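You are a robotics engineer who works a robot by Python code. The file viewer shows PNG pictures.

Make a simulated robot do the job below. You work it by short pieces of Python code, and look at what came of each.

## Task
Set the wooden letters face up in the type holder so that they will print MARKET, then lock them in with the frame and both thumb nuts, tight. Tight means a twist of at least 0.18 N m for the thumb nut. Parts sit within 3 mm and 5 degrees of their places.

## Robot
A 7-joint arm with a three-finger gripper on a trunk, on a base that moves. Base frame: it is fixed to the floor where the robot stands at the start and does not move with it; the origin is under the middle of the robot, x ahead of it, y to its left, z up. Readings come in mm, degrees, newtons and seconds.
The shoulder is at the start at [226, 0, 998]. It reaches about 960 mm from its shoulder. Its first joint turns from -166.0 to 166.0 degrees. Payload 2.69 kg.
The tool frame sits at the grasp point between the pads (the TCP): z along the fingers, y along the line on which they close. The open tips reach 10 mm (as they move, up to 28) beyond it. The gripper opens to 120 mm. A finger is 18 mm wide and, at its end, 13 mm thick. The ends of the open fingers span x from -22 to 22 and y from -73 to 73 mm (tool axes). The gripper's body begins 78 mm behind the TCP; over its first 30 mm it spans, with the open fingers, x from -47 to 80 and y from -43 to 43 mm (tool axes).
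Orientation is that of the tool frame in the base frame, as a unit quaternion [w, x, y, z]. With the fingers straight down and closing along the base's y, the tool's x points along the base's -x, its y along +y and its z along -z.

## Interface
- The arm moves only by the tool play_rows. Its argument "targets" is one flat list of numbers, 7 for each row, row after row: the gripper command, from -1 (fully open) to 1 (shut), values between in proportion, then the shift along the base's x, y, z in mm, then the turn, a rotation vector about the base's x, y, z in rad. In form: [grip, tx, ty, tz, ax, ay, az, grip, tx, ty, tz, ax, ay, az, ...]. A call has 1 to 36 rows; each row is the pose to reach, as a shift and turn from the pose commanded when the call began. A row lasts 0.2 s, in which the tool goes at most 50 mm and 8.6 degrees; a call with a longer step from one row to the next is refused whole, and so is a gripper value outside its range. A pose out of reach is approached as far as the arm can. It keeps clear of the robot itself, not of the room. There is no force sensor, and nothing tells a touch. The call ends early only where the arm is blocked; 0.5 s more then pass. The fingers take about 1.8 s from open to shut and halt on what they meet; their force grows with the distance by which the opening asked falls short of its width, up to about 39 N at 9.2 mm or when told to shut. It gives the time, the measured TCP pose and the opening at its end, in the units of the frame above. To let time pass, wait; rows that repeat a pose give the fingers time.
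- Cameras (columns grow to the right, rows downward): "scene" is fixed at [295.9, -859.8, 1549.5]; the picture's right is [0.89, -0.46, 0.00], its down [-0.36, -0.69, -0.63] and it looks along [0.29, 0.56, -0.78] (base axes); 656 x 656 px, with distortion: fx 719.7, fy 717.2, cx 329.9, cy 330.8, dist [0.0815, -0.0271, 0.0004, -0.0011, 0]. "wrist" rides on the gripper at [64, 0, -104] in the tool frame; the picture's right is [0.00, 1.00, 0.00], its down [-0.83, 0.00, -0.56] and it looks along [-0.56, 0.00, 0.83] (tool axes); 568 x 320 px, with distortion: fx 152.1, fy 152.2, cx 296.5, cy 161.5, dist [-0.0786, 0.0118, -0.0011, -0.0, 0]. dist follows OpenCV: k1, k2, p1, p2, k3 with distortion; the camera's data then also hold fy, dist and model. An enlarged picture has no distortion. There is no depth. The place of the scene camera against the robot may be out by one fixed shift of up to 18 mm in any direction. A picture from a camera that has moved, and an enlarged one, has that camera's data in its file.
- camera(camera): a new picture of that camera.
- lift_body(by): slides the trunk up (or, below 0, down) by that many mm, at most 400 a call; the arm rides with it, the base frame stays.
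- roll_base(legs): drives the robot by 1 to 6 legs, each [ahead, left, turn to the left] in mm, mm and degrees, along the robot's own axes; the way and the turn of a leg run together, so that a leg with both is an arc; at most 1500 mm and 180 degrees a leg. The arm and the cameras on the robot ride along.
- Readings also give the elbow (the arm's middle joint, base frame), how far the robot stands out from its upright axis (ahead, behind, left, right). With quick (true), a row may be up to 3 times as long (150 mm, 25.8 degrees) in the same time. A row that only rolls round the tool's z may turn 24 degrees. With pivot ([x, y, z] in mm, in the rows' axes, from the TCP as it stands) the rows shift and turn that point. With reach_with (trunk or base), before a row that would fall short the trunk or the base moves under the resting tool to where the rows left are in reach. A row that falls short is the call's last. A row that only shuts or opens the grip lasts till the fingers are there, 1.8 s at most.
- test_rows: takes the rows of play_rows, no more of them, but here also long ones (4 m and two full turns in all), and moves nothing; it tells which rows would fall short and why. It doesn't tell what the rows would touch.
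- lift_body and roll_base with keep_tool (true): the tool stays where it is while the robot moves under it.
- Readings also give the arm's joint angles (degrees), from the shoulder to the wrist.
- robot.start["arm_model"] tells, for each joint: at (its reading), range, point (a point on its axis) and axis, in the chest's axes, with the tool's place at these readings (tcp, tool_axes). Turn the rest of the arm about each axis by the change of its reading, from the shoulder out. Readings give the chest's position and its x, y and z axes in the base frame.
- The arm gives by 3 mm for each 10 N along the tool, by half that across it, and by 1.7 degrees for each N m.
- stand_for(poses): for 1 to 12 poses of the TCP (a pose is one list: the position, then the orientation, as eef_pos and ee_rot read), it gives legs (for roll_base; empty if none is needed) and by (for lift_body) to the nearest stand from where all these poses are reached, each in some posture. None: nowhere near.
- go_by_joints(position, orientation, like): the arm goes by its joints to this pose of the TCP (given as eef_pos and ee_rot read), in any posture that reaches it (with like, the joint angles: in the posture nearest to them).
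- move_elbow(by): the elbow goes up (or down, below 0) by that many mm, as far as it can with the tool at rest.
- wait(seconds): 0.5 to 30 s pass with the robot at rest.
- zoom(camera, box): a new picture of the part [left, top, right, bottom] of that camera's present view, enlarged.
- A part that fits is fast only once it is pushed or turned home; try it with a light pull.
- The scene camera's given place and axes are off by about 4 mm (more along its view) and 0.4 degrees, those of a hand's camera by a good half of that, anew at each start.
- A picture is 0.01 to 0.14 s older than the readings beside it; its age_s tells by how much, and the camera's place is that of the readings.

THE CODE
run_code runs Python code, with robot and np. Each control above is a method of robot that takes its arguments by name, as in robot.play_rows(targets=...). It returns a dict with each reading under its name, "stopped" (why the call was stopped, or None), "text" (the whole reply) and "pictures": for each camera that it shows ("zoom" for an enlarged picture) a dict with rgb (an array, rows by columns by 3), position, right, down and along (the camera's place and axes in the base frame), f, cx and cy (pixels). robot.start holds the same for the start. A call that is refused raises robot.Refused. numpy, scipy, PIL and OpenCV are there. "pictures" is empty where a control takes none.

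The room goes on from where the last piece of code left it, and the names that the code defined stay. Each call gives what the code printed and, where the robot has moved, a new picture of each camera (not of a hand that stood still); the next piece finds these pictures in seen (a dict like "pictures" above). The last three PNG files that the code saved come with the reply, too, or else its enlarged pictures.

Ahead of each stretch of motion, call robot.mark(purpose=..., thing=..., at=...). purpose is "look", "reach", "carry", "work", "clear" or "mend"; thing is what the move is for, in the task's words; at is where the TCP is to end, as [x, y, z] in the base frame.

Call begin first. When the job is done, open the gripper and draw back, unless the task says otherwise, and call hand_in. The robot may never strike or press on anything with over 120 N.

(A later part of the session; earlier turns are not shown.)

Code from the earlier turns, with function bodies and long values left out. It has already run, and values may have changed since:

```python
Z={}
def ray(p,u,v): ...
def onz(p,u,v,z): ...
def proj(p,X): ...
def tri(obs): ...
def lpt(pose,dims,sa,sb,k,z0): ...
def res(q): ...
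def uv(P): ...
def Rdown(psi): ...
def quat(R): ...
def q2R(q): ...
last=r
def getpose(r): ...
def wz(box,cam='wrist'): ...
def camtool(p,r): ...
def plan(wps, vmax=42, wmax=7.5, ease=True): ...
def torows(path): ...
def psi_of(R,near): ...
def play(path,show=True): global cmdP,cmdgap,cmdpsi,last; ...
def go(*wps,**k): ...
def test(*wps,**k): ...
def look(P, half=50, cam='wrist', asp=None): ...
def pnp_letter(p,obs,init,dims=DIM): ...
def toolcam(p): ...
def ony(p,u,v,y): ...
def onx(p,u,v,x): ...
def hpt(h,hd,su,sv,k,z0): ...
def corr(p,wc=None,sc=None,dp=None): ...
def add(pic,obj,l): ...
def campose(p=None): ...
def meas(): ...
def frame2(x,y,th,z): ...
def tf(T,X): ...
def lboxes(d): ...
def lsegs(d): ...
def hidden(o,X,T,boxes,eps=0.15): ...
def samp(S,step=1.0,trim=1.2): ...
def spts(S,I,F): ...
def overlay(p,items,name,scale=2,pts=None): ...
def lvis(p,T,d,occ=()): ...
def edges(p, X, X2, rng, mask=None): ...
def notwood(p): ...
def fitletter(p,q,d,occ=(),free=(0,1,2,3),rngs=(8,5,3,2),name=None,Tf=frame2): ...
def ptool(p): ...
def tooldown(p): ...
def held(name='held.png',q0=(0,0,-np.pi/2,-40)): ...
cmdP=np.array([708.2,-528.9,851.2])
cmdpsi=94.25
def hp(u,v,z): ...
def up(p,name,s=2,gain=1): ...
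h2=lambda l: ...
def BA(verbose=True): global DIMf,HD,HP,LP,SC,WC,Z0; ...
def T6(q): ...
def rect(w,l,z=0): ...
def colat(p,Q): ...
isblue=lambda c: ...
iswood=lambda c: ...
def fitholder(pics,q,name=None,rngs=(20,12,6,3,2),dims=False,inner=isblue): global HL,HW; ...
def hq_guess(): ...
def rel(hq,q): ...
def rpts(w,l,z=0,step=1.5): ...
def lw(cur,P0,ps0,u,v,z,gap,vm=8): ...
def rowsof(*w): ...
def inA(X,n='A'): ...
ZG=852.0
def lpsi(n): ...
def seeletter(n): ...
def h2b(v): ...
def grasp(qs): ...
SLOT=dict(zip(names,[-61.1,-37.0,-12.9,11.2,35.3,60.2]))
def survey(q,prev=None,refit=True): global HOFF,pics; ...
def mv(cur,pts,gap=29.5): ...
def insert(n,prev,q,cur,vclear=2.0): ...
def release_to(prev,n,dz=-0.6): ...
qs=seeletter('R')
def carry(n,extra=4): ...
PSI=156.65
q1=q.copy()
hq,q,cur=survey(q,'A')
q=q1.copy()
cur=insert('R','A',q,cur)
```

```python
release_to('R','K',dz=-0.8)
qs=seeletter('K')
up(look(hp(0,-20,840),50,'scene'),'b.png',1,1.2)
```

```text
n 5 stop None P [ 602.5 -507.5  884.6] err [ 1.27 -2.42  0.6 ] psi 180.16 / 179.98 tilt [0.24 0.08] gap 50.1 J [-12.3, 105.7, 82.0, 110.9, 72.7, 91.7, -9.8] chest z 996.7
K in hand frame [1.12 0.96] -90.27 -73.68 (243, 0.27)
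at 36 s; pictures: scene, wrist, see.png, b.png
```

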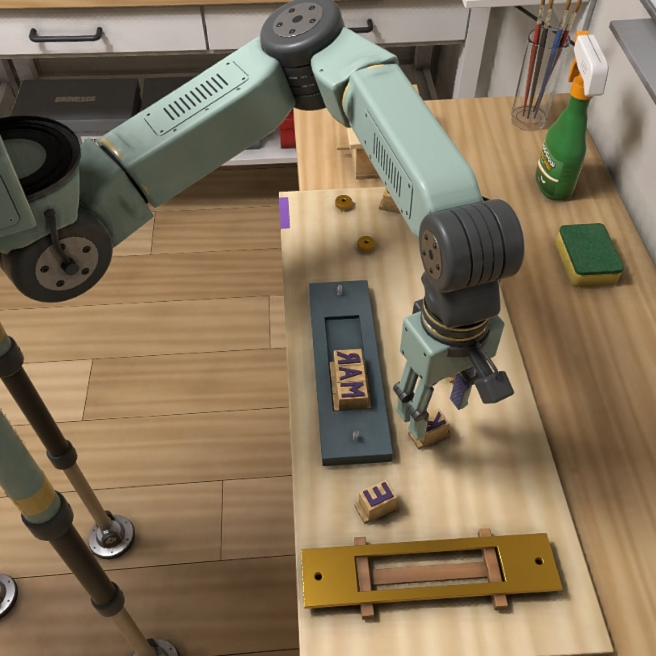

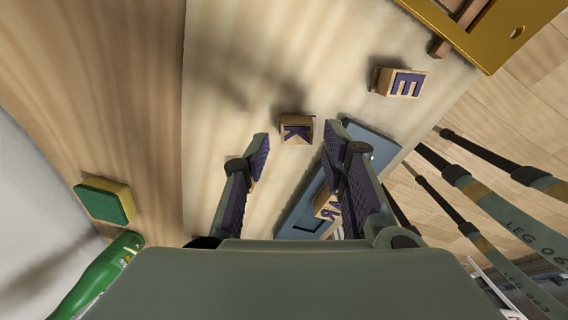

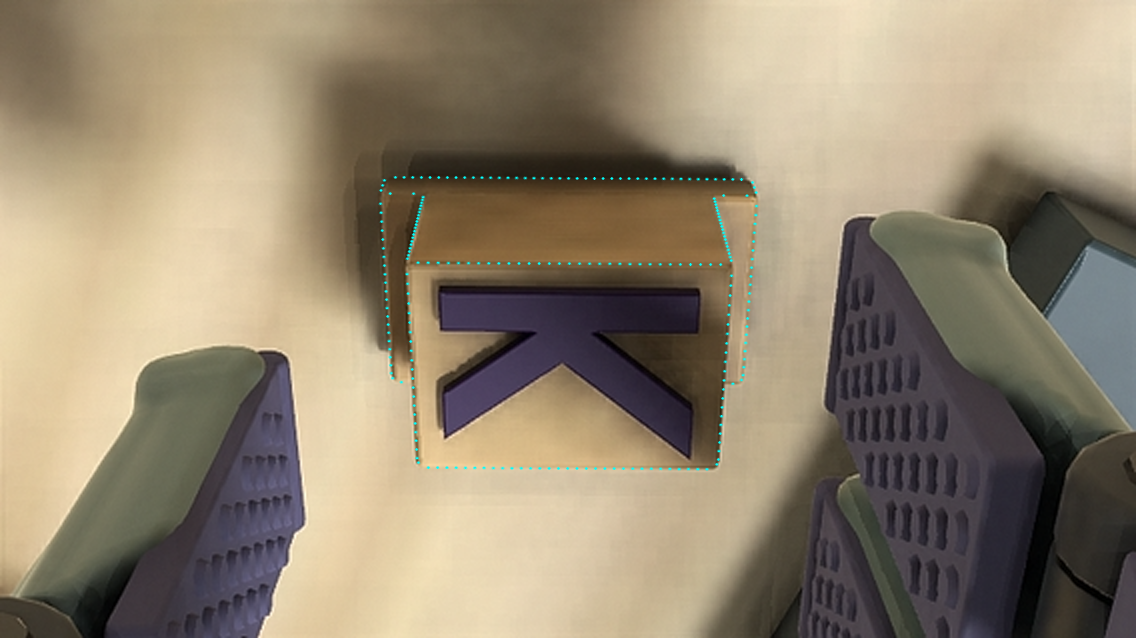

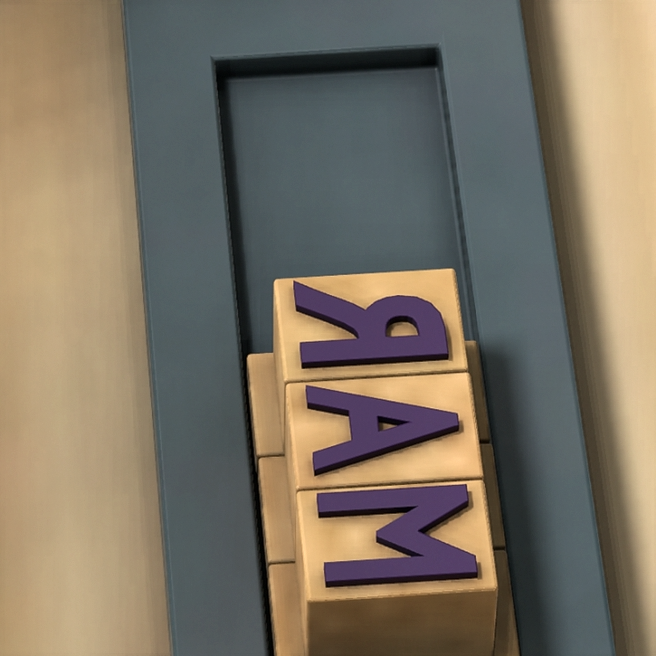

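```python
SLOT.update(R=-13.6,K=10.5,E=34.6)
grasp(qs)
q,_=held(q0=(0.7,0,-np.pi/2,-40.3));q1=q.copy()
assert 32<last['finger_gap']<35.5
carry('K')
hq,q,cur=survey(q,'R')
```

```text
n 4 stop None P [ 599.8 -504.8  852.1] err [-0.47 -0.14  1.48] psi 180.16 / 179.71 tilt [0.08 0.08] gap 34.2 J [-12.4, 103.7, 85.2, 112.8, 75.5, 89.2, -10.8] chest z 996.6
held [-0.78 -0.07] -90.25 -41.16 (216, 0.26)
n 8 stop None P [ 564.3 -362.7  887.8] err [ 0.41 -0.22 -0.2 ] psi 157.0 / 156.65 tilt [ 0.06 -0.1 ] gap 34.2 J [-36.0, 98.9, 71.4, 133.2, 70.7, 97.1, 13.3] chest z 1000.4
holder fit [-14.76  -2.54  -1.57 -59.9    0.01   0.13] [array([ 0, 45,  0, 45]), array([ 0, 37,  0, 54]), array([50, 10,  0, 27])] 0.0 270.6401187925374
held [-0.23  0.05] -89.44 -42.04 (207, 0.75)
letter in holder (u,v,z,yaw) [-2.65 14.49 17.88  0.76]
R in holder [  0.14 -13.19] 0.07837358934856573 (174, 0.55)
at 40 s; pictures: scene, wrist, held.png, sv.png
```

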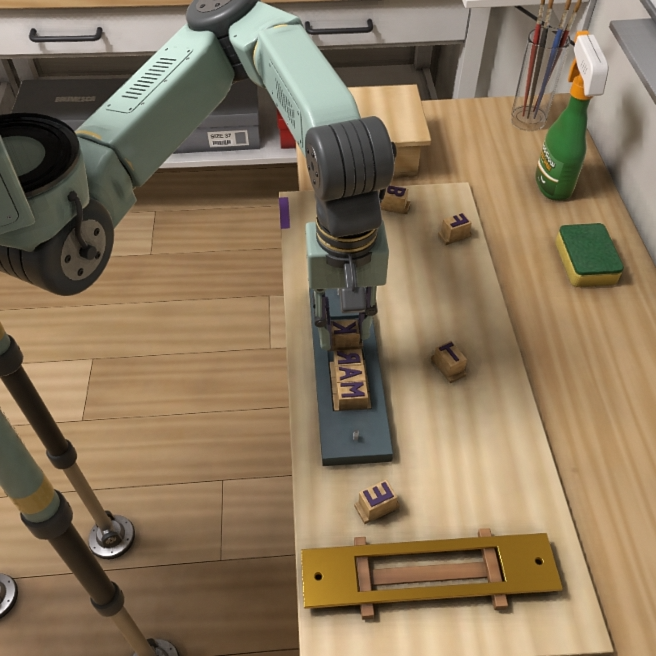

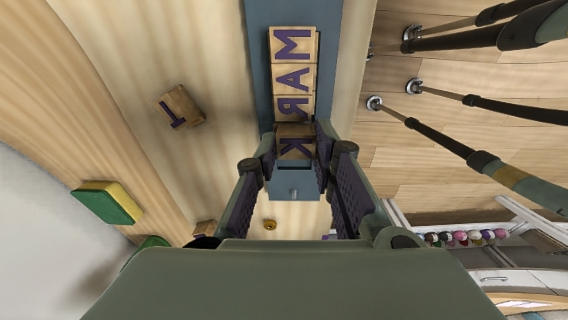

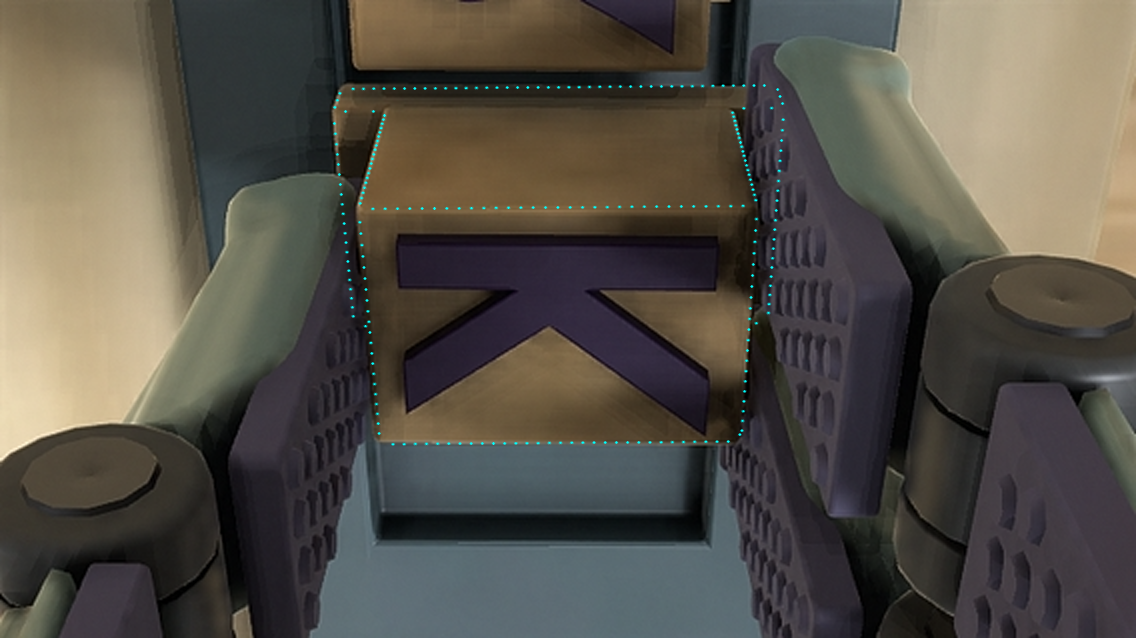

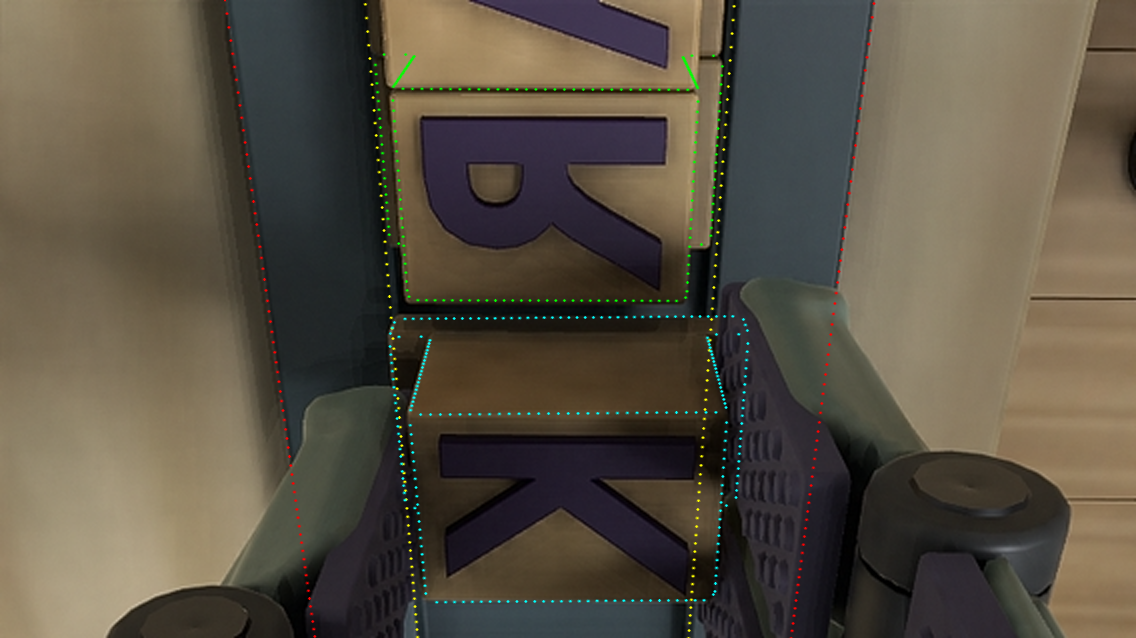

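```python
q=q1.copy();q[2]=np.radians(-90.15);cur=rel(hq,q);print(cur)
SLOT['K']=10.7
cur=insert('K','R',q,cur)
```

```text
[-2.53 13.93 18.77  0.05]
n 3 stop None P [ 566.2 -365.   871.7] err [ 0.46 -0.4  -0.03] psi 157.0 / 156.6 tilt [-0.03 -0.16] gap 34.2 J [-35.7, 97.9, 73.9, 133.5, 73.1, 95.9, 13.3] chest z 1000.4
holder fit [-13.31   0.37  -1.57 -43.5   -0.02   0.17] [array([ 0, 41,  0, 41]), array([ 0, 41,  0, 50]), array([46, 27,  0, 37])] 0.04 270.6401187925374
letter in holder (u,v,z,yaw) [ 0.4  12.53  2.38  0.02]
R in holder [  0.58 -13.45] -0.04666667359550454 (171, 0.49)
n 4 stop None P [ 564.9 -366.2  864.5] err [0.63 0.85 0.74] psi 157.0 / 156.58 tilt [ 0.06 -0.1 ] gap 34.2 J [-35.4, 97.6, 75.0, 134.0, 74.1, 95.3, 12.8] chest z 1000.4
holder fit [-10.85   0.07  -1.57 -36.22   0.01   0.23] [array([ 0, 39,  0, 38]), array([ 0, 42,  0, 49]), array([46, 34,  0, 44])] 0.01 270.6401187925374
letter in holder (u,v,z,yaw) [ 0.1  10.09 -4.9   0.08]
R in holder [  0.51 -13.69] -0.2517564505257161 (162, 0.45)
at 42 s; pictures: scene, wrist, sv.png
```

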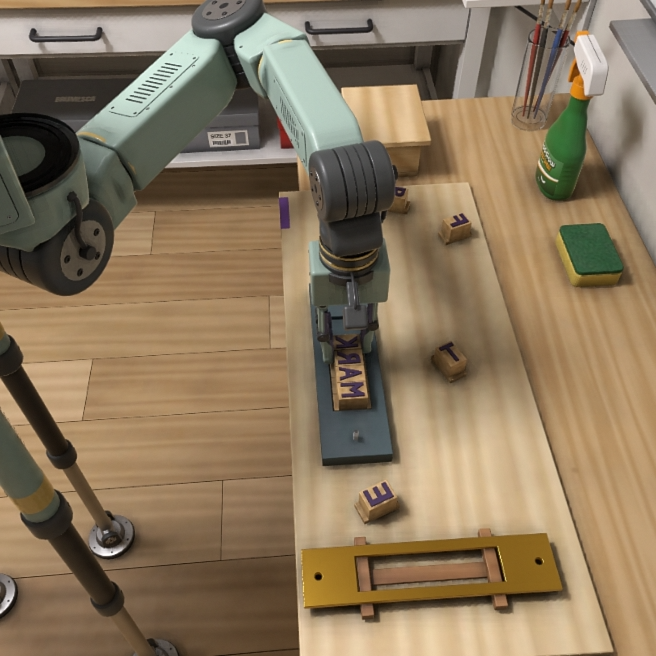

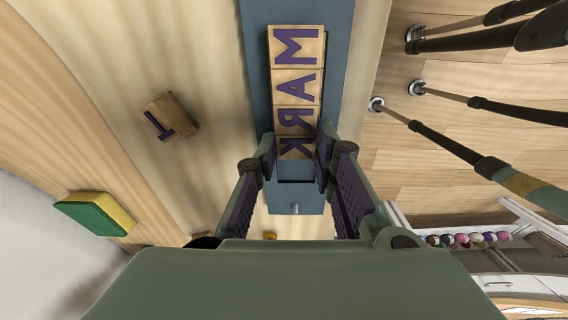

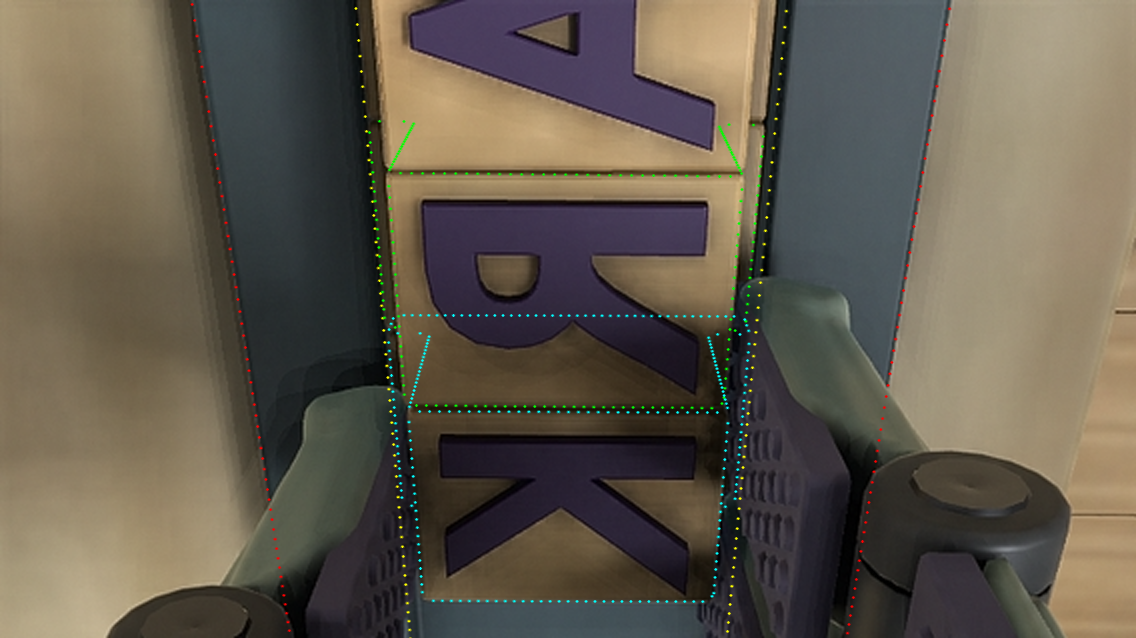

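```python
release_to('K','E',dz=-1.0)
qs=seeletter('E')
up(look(hp(0,-10,840),55,'scene'),'b.png',1,1.2)
Z['fE1']=wz([130,0,300,96]);Z['fE2']=wz([280,20,450,116])
```

```text
n 6 stop None P [ 503.  -556.5  883.8] err [ 1.14  0.06 -0.2 ] psi 179.51 / 179.44 tilt [0.08 0.24] gap 50.1 J [-0.7, 109.6, 83.7, 115.1, 69.6, 87.5, -24.3] chest z 1000.4
E in hand frame [0.06 0.85] -89.88 -73.11 (241, 0.28)
at 45 s; pictures: scene, wrist, see.png, b.png
```

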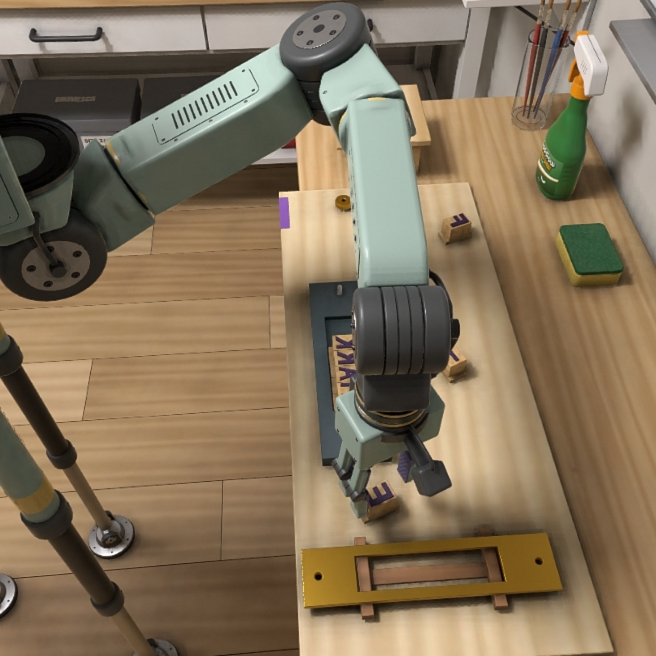

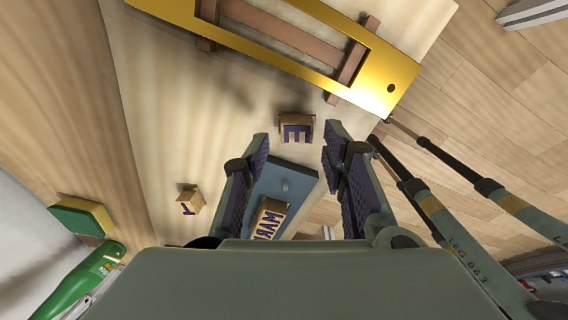

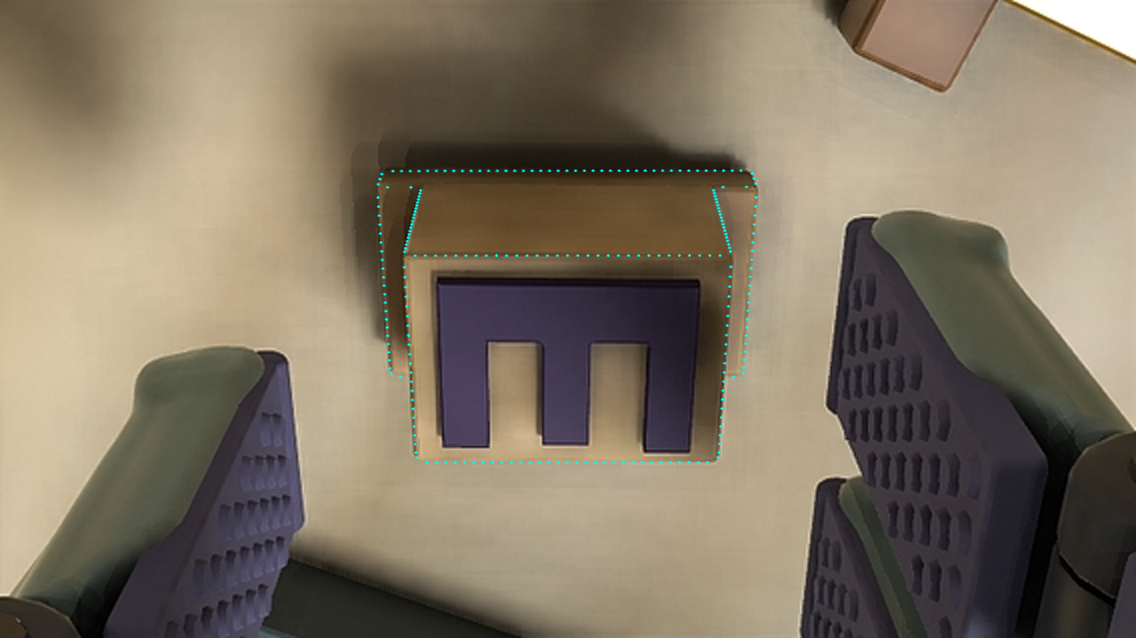

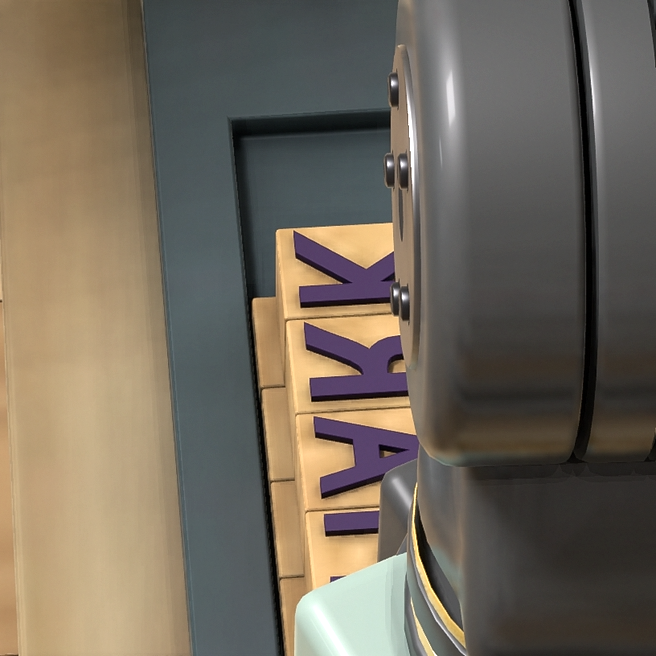

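```python
t=tooldown(wz([240,98,354,162]));c=onz(t,472,46,-73.1+13);print('stand corner in hand frame',c)
assert c[0]<-27 or c[1]>43
SLOT.update(K=10.3,E=34.4)
grasp(qs)
q,_=held(q0=(0.7,0,-np.pi/2,-40.3));q1=q.copy()
assert 32<last['finger_gap']<35.5
carry('E')
hq,q,cur=survey(q,'K')
```

```text
stand corner in hand frame [-23.91  41.31 -60.1 ]
Traceback (most recent call last):
  File "code37", line 3, in <module>
    assert c[0]<-27 or c[1]>43
           ^^^^^^^^^^^^^^^^^^^
AssertionError
at 45 s; pictures: 168_zoom.png
```

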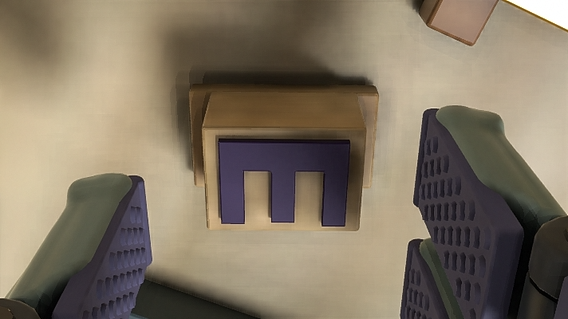

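```python
SLOT.update(K=10.3,E=34.4)
d=h2b([qs[0]+0.3,qs[1],qs[3]+40.8]);ps=cmdpsi+np.degrees(qs[2])+90;P=cmdP.copy()
play(rowsof((P+d*[1,1,.4],ps,44),(P+d*[1,1,.8],ps,43),(P+d,ps,43),(P+d,ps,29.5)))
q,_=held(q0=(0,0,-np.pi/2,-40.8));q1=q.copy()
assert 32<last['finger_gap']<35.5
carry('E')
hq,q,cur=survey(q,'K')
```

```text
n 4 stop None P [ 502.5 -557.2  852.7] err [ 1.48 -1.01  1.01] psi 180.0 / 179.56 tilt [0.08 0.24] gap 34.0 J [-0.4, 107.2, 86.6, 116.7, 73.1, 85.5, -25.9] chest z 998.7
held [-0.34 -0.07] -90.19 -40.95 (215, 0.41)
n 10 stop None P [ 572.1 -342.6  887.9] err [-1.07 -2.15 -0.1 ] psi 157.0 / 156.65 tilt [0. 0.] gap 34.0 J [-40.6, 100.7, 71.6, 133.3, 69.5, 95.6, 17.6] chest z 998.5
holder fit [-37.94  -1.9   -1.58 -59.26  -0.02   0.08] [array([ 0, 45,  0, 45]), array([ 0, 37,  0, 54]), array([48,  0,  0, 12])] 0.01 270.6401187925374
held [-0.26 -0.08] -90.13 -41.24 (188, 0.55)
letter in holder (u,v,z,yaw) [-1.98 37.65 18.07  0.12]
K in holder [ 0.15 10.94] -0.01389291762817299 (173, 0.29)
at 49 s; pictures: scene, wrist, held.png, sv.png
```

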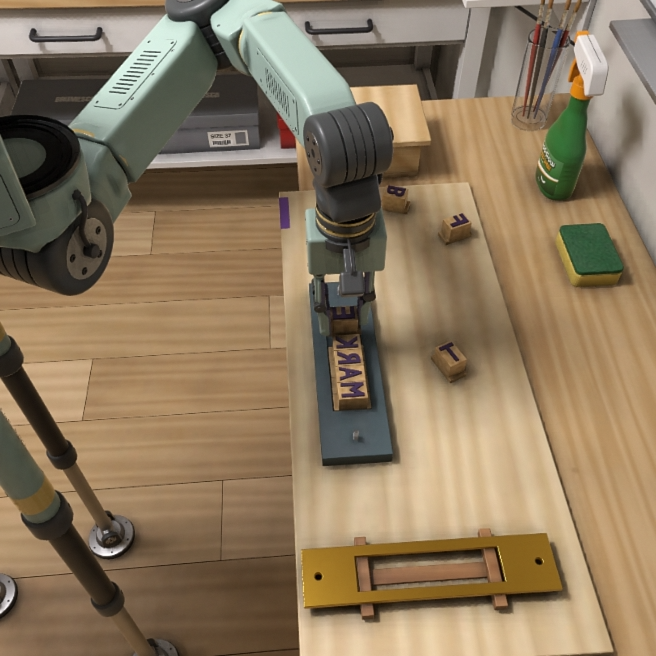

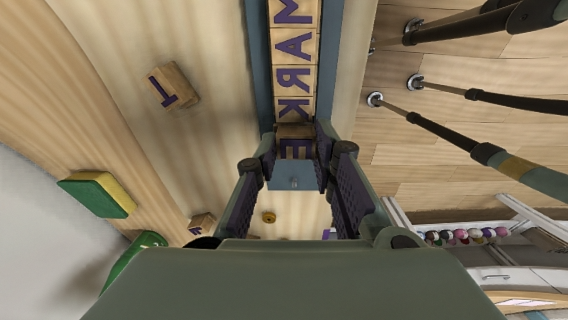

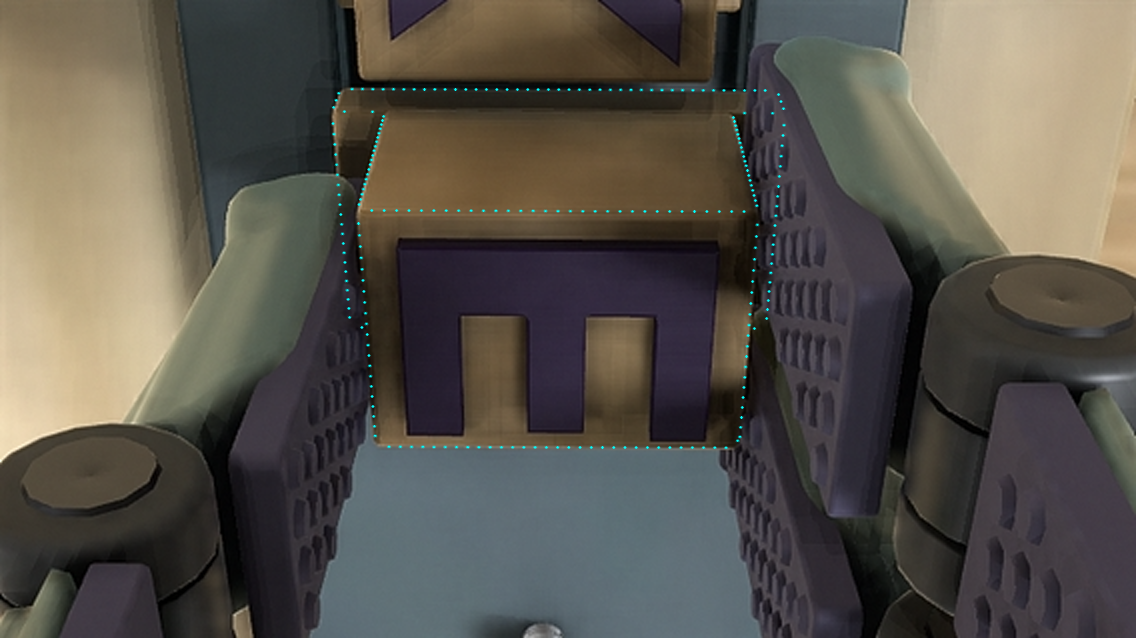

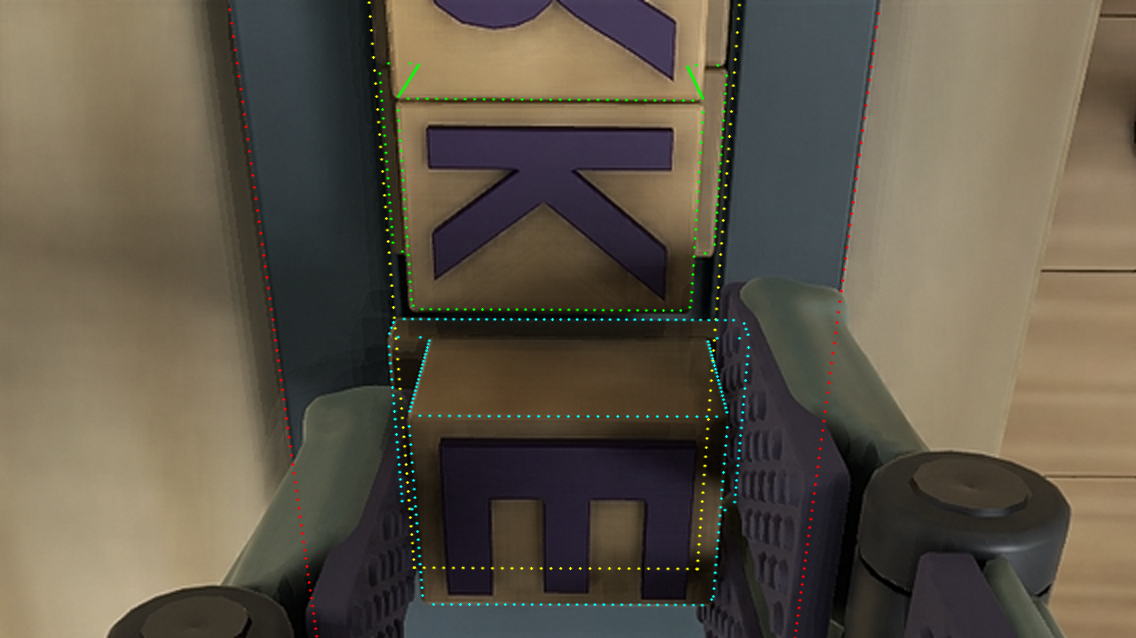

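```python
q=q1.copy();q[2]=np.radians(-90.15);cur=rel(hq,q);print(cur)
SLOT.update(K=10.8,E=34.8)
cur=insert('E','K',q,cur)
```

```text
[-1.99 37.57 18.36  0.1 ]
n 3 stop None P [ 575.3 -342.6  871.5] err [ 0.6  -0.67 -0.64] psi 157.0 / 156.55 tilt [-0.16  0.03] gap 34.0 J [-40.4, 99.7, 74.0, 133.9, 71.8, 94.5, 17.6] chest z 998.5
holder fit [-37.2    0.26  -1.57 -43.59  -0.05   0.16] [array([ 0, 40,  0, 41]), array([ 0, 40,  0, 50]), array([50, 11,  0, 21])] 0.03 270.6401187925374
letter in holder (u,v,z,yaw) [ 0.17 36.85  2.75  0.09]
K in holder [ 0.48 10.53] -0.2215409458997774 (170, 0.58)
n 4 stop None P [ 574.2 -344.1  864.8] err [0.85 0.58 1.01] psi 156.74 / 156.47 tilt [-0.06  0.1 ] gap 34.0 J [-40.1, 99.3, 75.2, 134.3, 73.0, 93.9, 17.6] chest z 998.5
holder fit [-34.95  -0.13  -1.57 -35.8   -0.1    0.27] [array([ 0, 38,  0, 39]), array([ 0, 39,  0, 50]), array([50, 15,  0, 29])] 0.17 270.6401187925374
letter in holder (u,v,z,yaw) [ 0.08 34.63 -4.99 -0.39]
K in holder [ 0.53 10.57] -0.2031888842961793 (165, 0.47)
at 51 s; pictures: scene, wrist, sv.png
```

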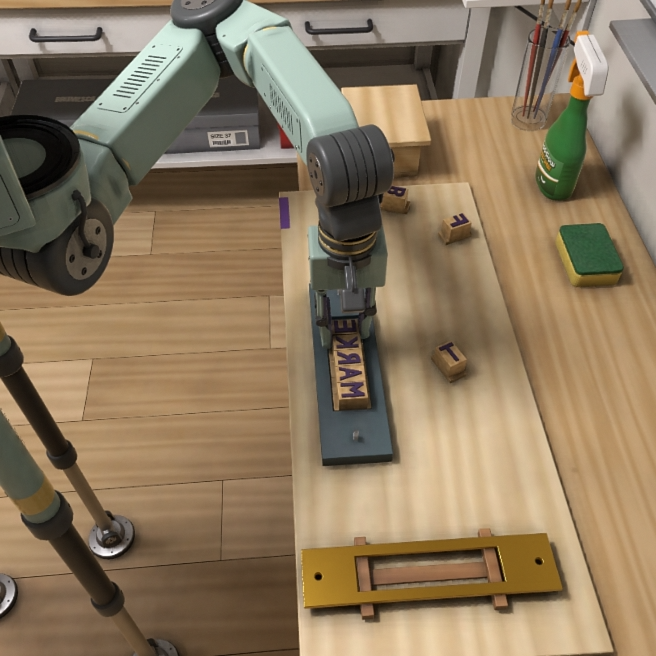

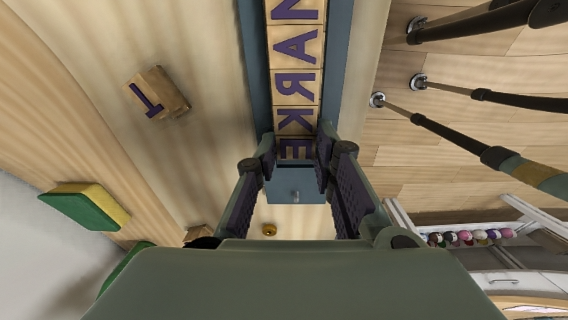

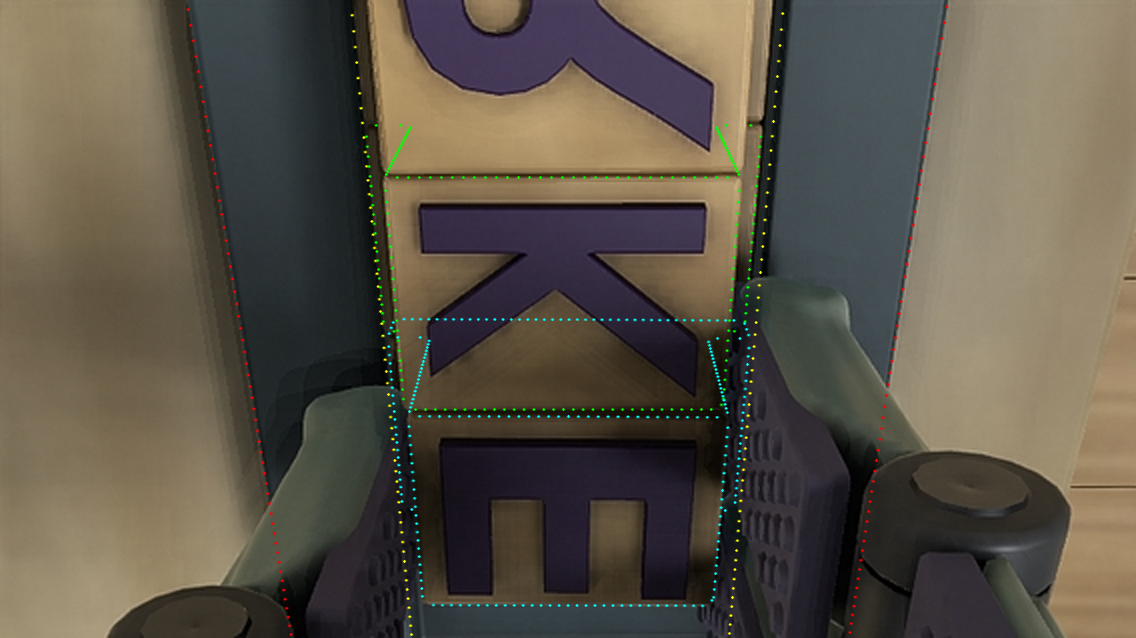

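```python
release_to('E','T',dz=-1.0)
qs=seeletter('T')
up(look(hp(0,10,840),60,'scene'),'b.png',1,1.2)
```

```text
n 16 stop None P [ 676.8 -432.5  884. ] err [2.14 0.2  0.  ] psi 271.6 / 271.23 tilt [-0.23  0.11] gap 50.0 J [-24.3, 107.6, 84.2, 108.3, 71.2, 89.9, -86.2] chest z 998.8
T in hand frame [0.48 0.46] -90.76 -73.25 (243, 0.27)
at 57 s; pictures: scene, wrist, see.png, b.png
```

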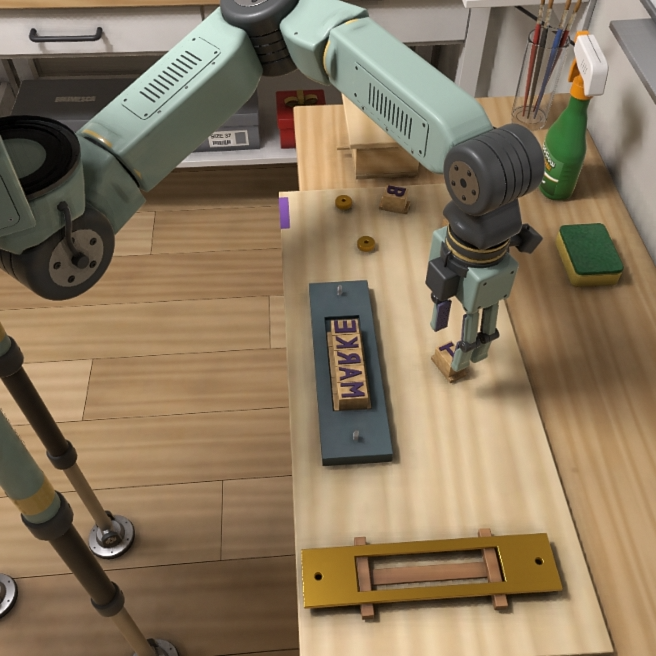

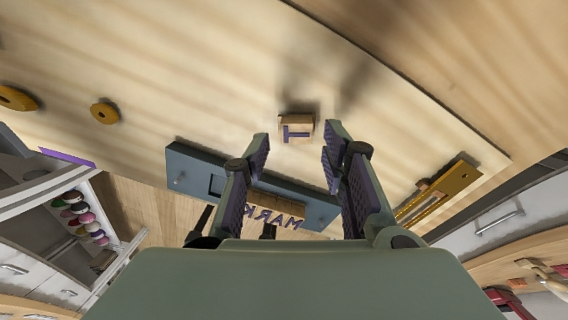

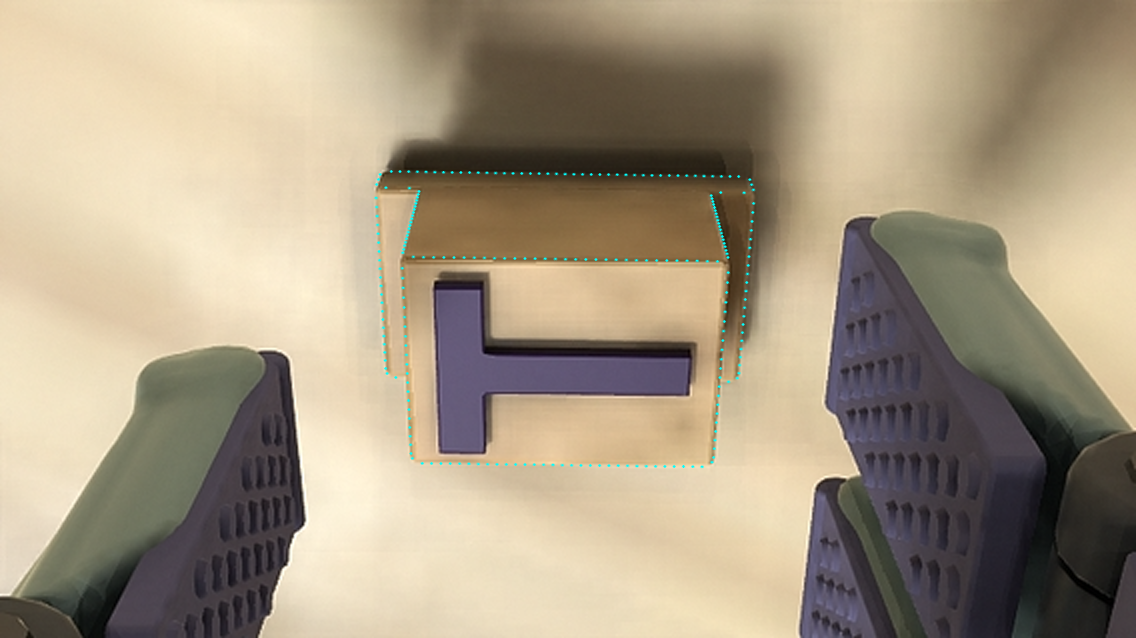

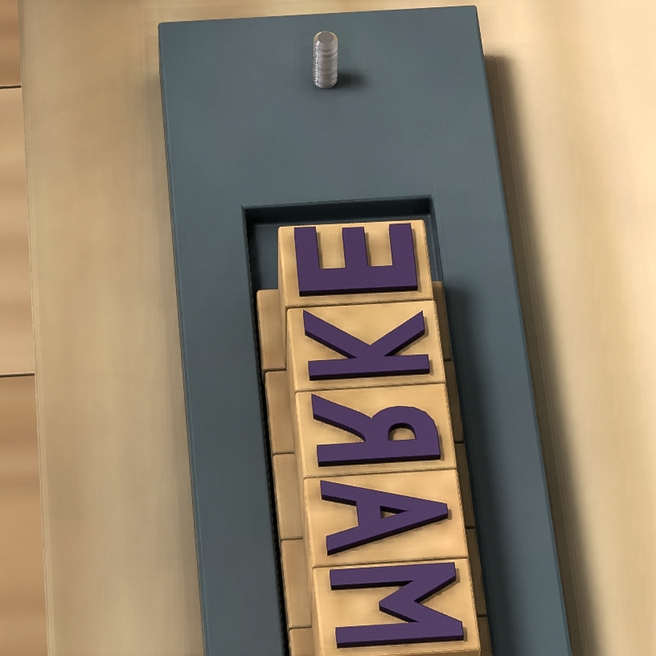

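```python
SLOT.update(E=34.8,T=59.0)
grasp(qs)
q,_=held(q0=(0.7,0,-np.pi/2,-40.3));q1=q.copy()
assert 32<last['finger_gap']<35.5
carry('T',extra=3.5)
hq,q,cur=survey(q,'E')
```

```text
n 4 stop None P [ 675.7 -434.9  852.3] err [ 0.8  -1.75  1.25] psi 270.57 / 270.47 tilt [-0.11 -0.  ] gap 33.9 J [-24.2, 105.5, 87.4, 110.0, 74.4, 87.1, -86.4] chest z 998.8
held [ 1.03 -0.09] -90.71 -40.88 (213, 0.26)
n 19 stop None P [ 583.6 -318.8  887.7] err [ 1.08 -0.56 -0.3 ] psi 156.9 / 156.65 tilt [0. 0.] gap 33.9 J [-45.0, 100.4, 71.3, 133.5, 69.6, 96.0, 22.0] chest z 999.2
holder fit [-63.1   -1.35  -1.57 -60.23   0.16   0.1 ] [array([ 0, 45,  0, 45]), array([ 0, 37,  0, 50]), array([40,  0,  0,  0])] 0.01 270.6401187925374
held [ 1.12 -0.07] -90.32 -40.98 (202, 0.5)
letter in holder (u,v,z,yaw) [-1.47 64.19 19.37 -0.2 ]
E in holder [ 0.19 34.87] -0.29866262976677754 (172, 0.53)
at 62 s; pictures: scene, wrist, held.png, sv.png
```

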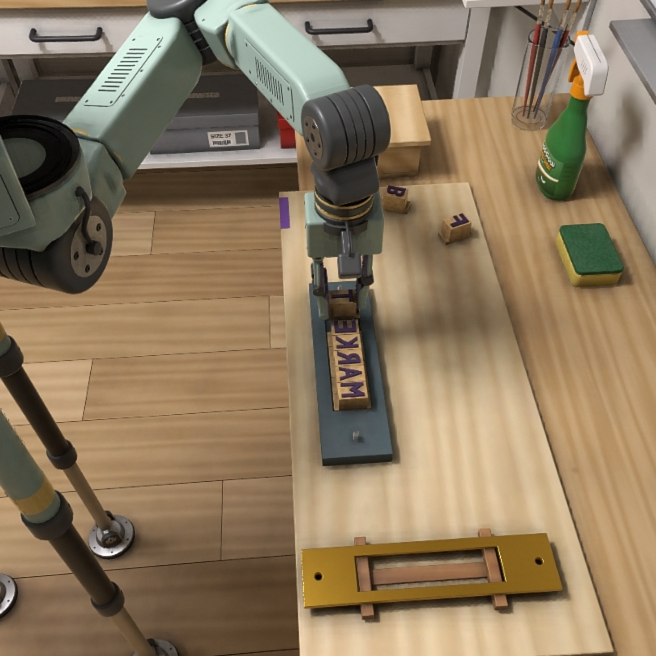

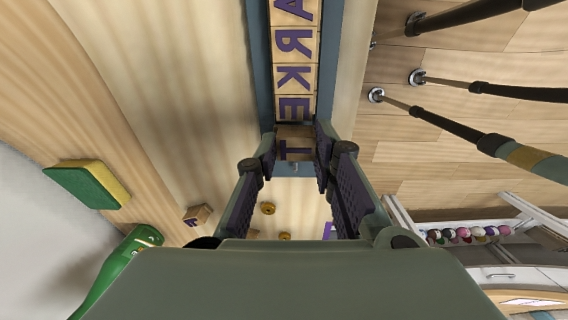

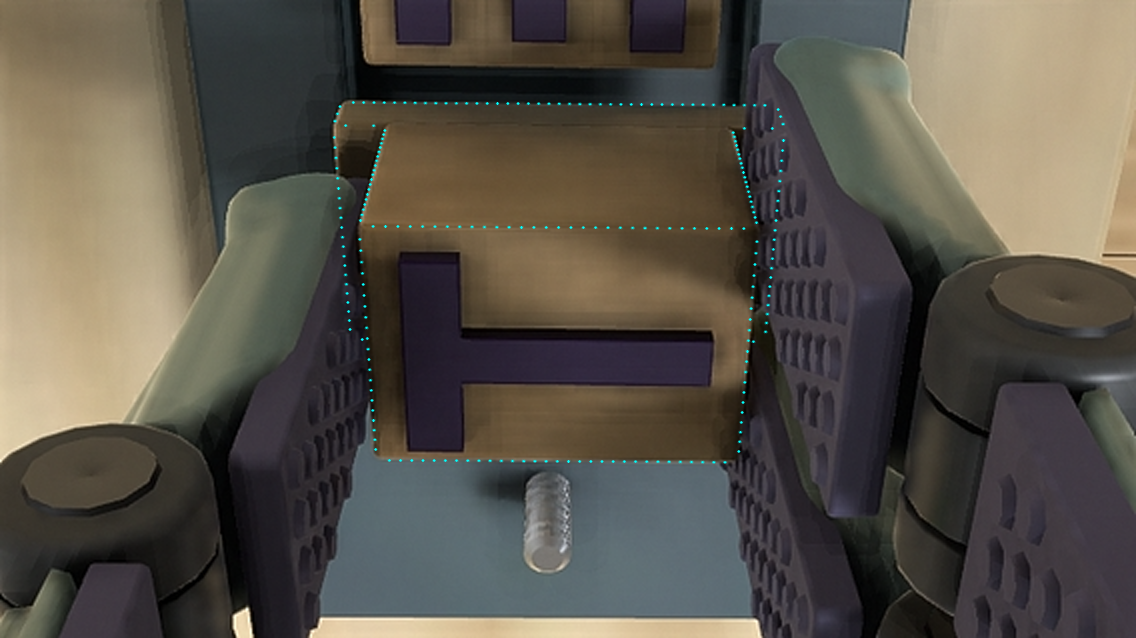

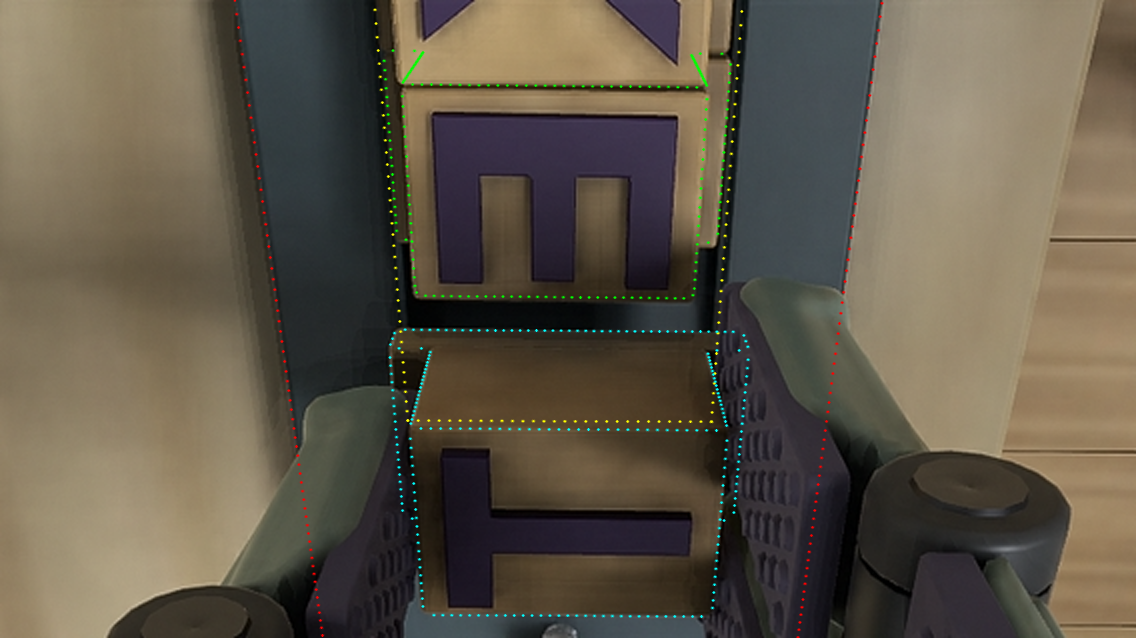

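```python
q=np.array([1.08,-0.08,np.radians(-90.4),-40.9]);cur=rel(hq,q);print(cur)
mv(cur,[(-2,61.5,12),(-1.5,60,6.5),(0,59.6,2.3)])
hq,q,cur=survey(q,'E',refit=False)
```

```text
[-1.46 64.14 19.45 -0.28]
n 3 stop None P [ 582.8 -323.1  871.2] err [ 0.7  -0.11  0.35] psi 157.0 / 156.93 tilt [-0.1  -0.06] gap 33.9 J [-44.3, 99.5, 74.0, 134.2, 72.0, 94.5, 21.2] chest z 999.2
holder fit [-59.     0.2   -1.57 -42.72  -0.     0.03] [array([ 0, 41,  0, 41]), array([ 0, 40,  0, 51]), array([44,  2,  0,  8])] 0.02 270.6401187925374
letter in holder (u,v,z,yaw) [ 0.13 60.08  1.85 -0.25]
E in holder [ 0.34 34.88] -0.3764096293284848 (171, 0.69)
at 64 s; pictures: scene, wrist, sv.png
```

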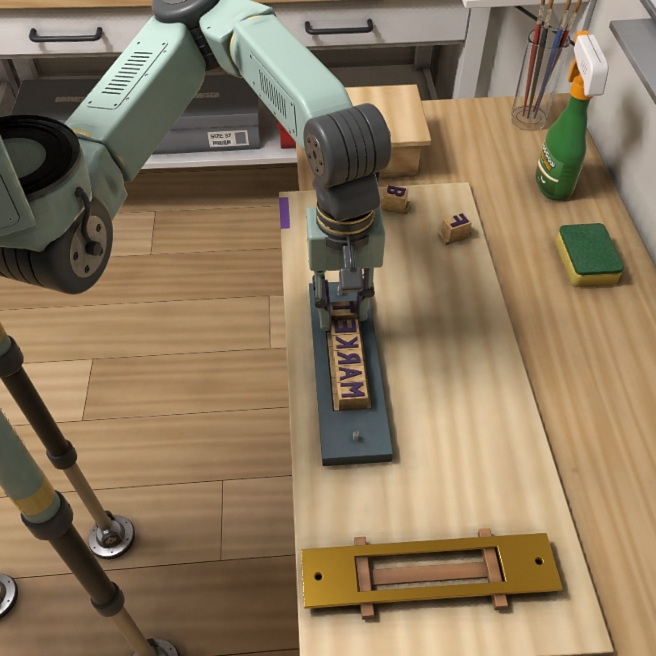

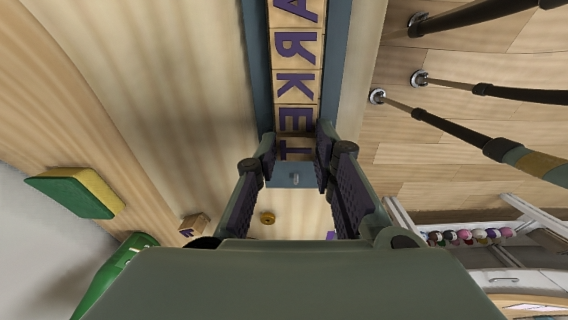

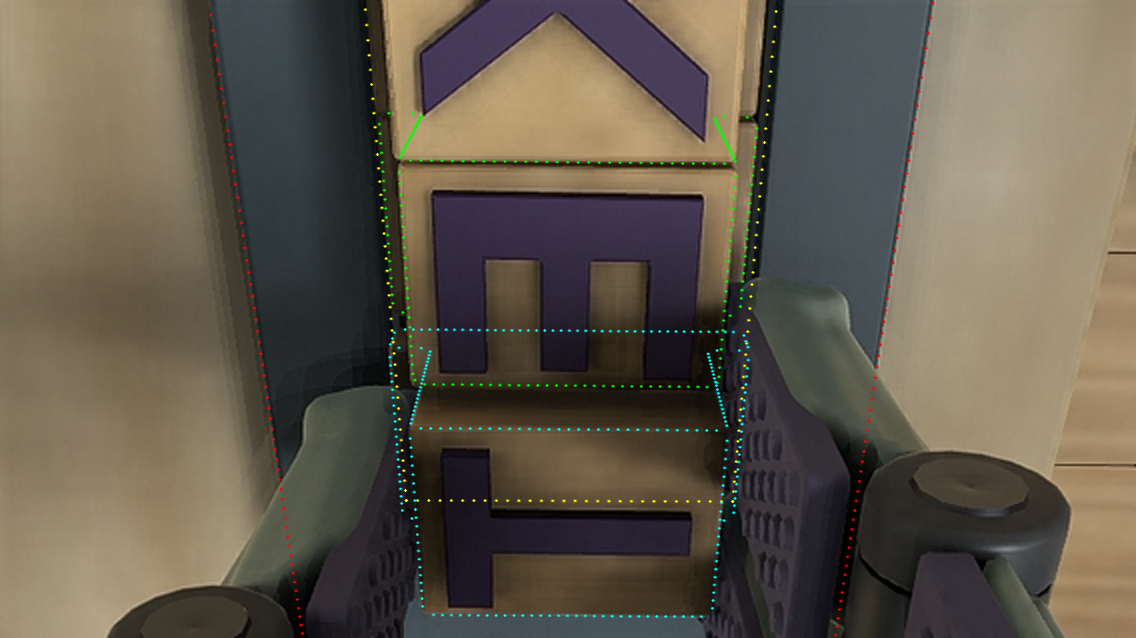

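```python
mv(cur,[(0,59.7,-0.5),(0,59.5,-3.5),(0,59.3,-6.0)])
hq,q,cur=survey(q,'E',refit=False)
```

```text
n 3 stop None P [ 582.3 -323.2  863.7] err [0.63 0.46 0.69] psi 157.41 / 157.18 tilt [ 0.06 -0.1 ] gap 33.9 J [-44.3, 99.1, 75.1, 134.7, 73.1, 93.8, 20.5] chest z 999.3
holder fit [-57.41   0.49  -1.58 -35.12   0.07   0.27] [array([ 0, 39,  0, 38]), array([ 0, 39,  0, 50]), array([46,  7,  0, 15])] 0.03 270.6401187925374
letter in holder (u,v,z,yaw) [-0.13 58.52 -5.5   0.29]
E in holder [ 0.35 34.46] -0.32032299025385336 (158, 0.52)
at 65 s; pictures: scene, wrist, sv.png
```

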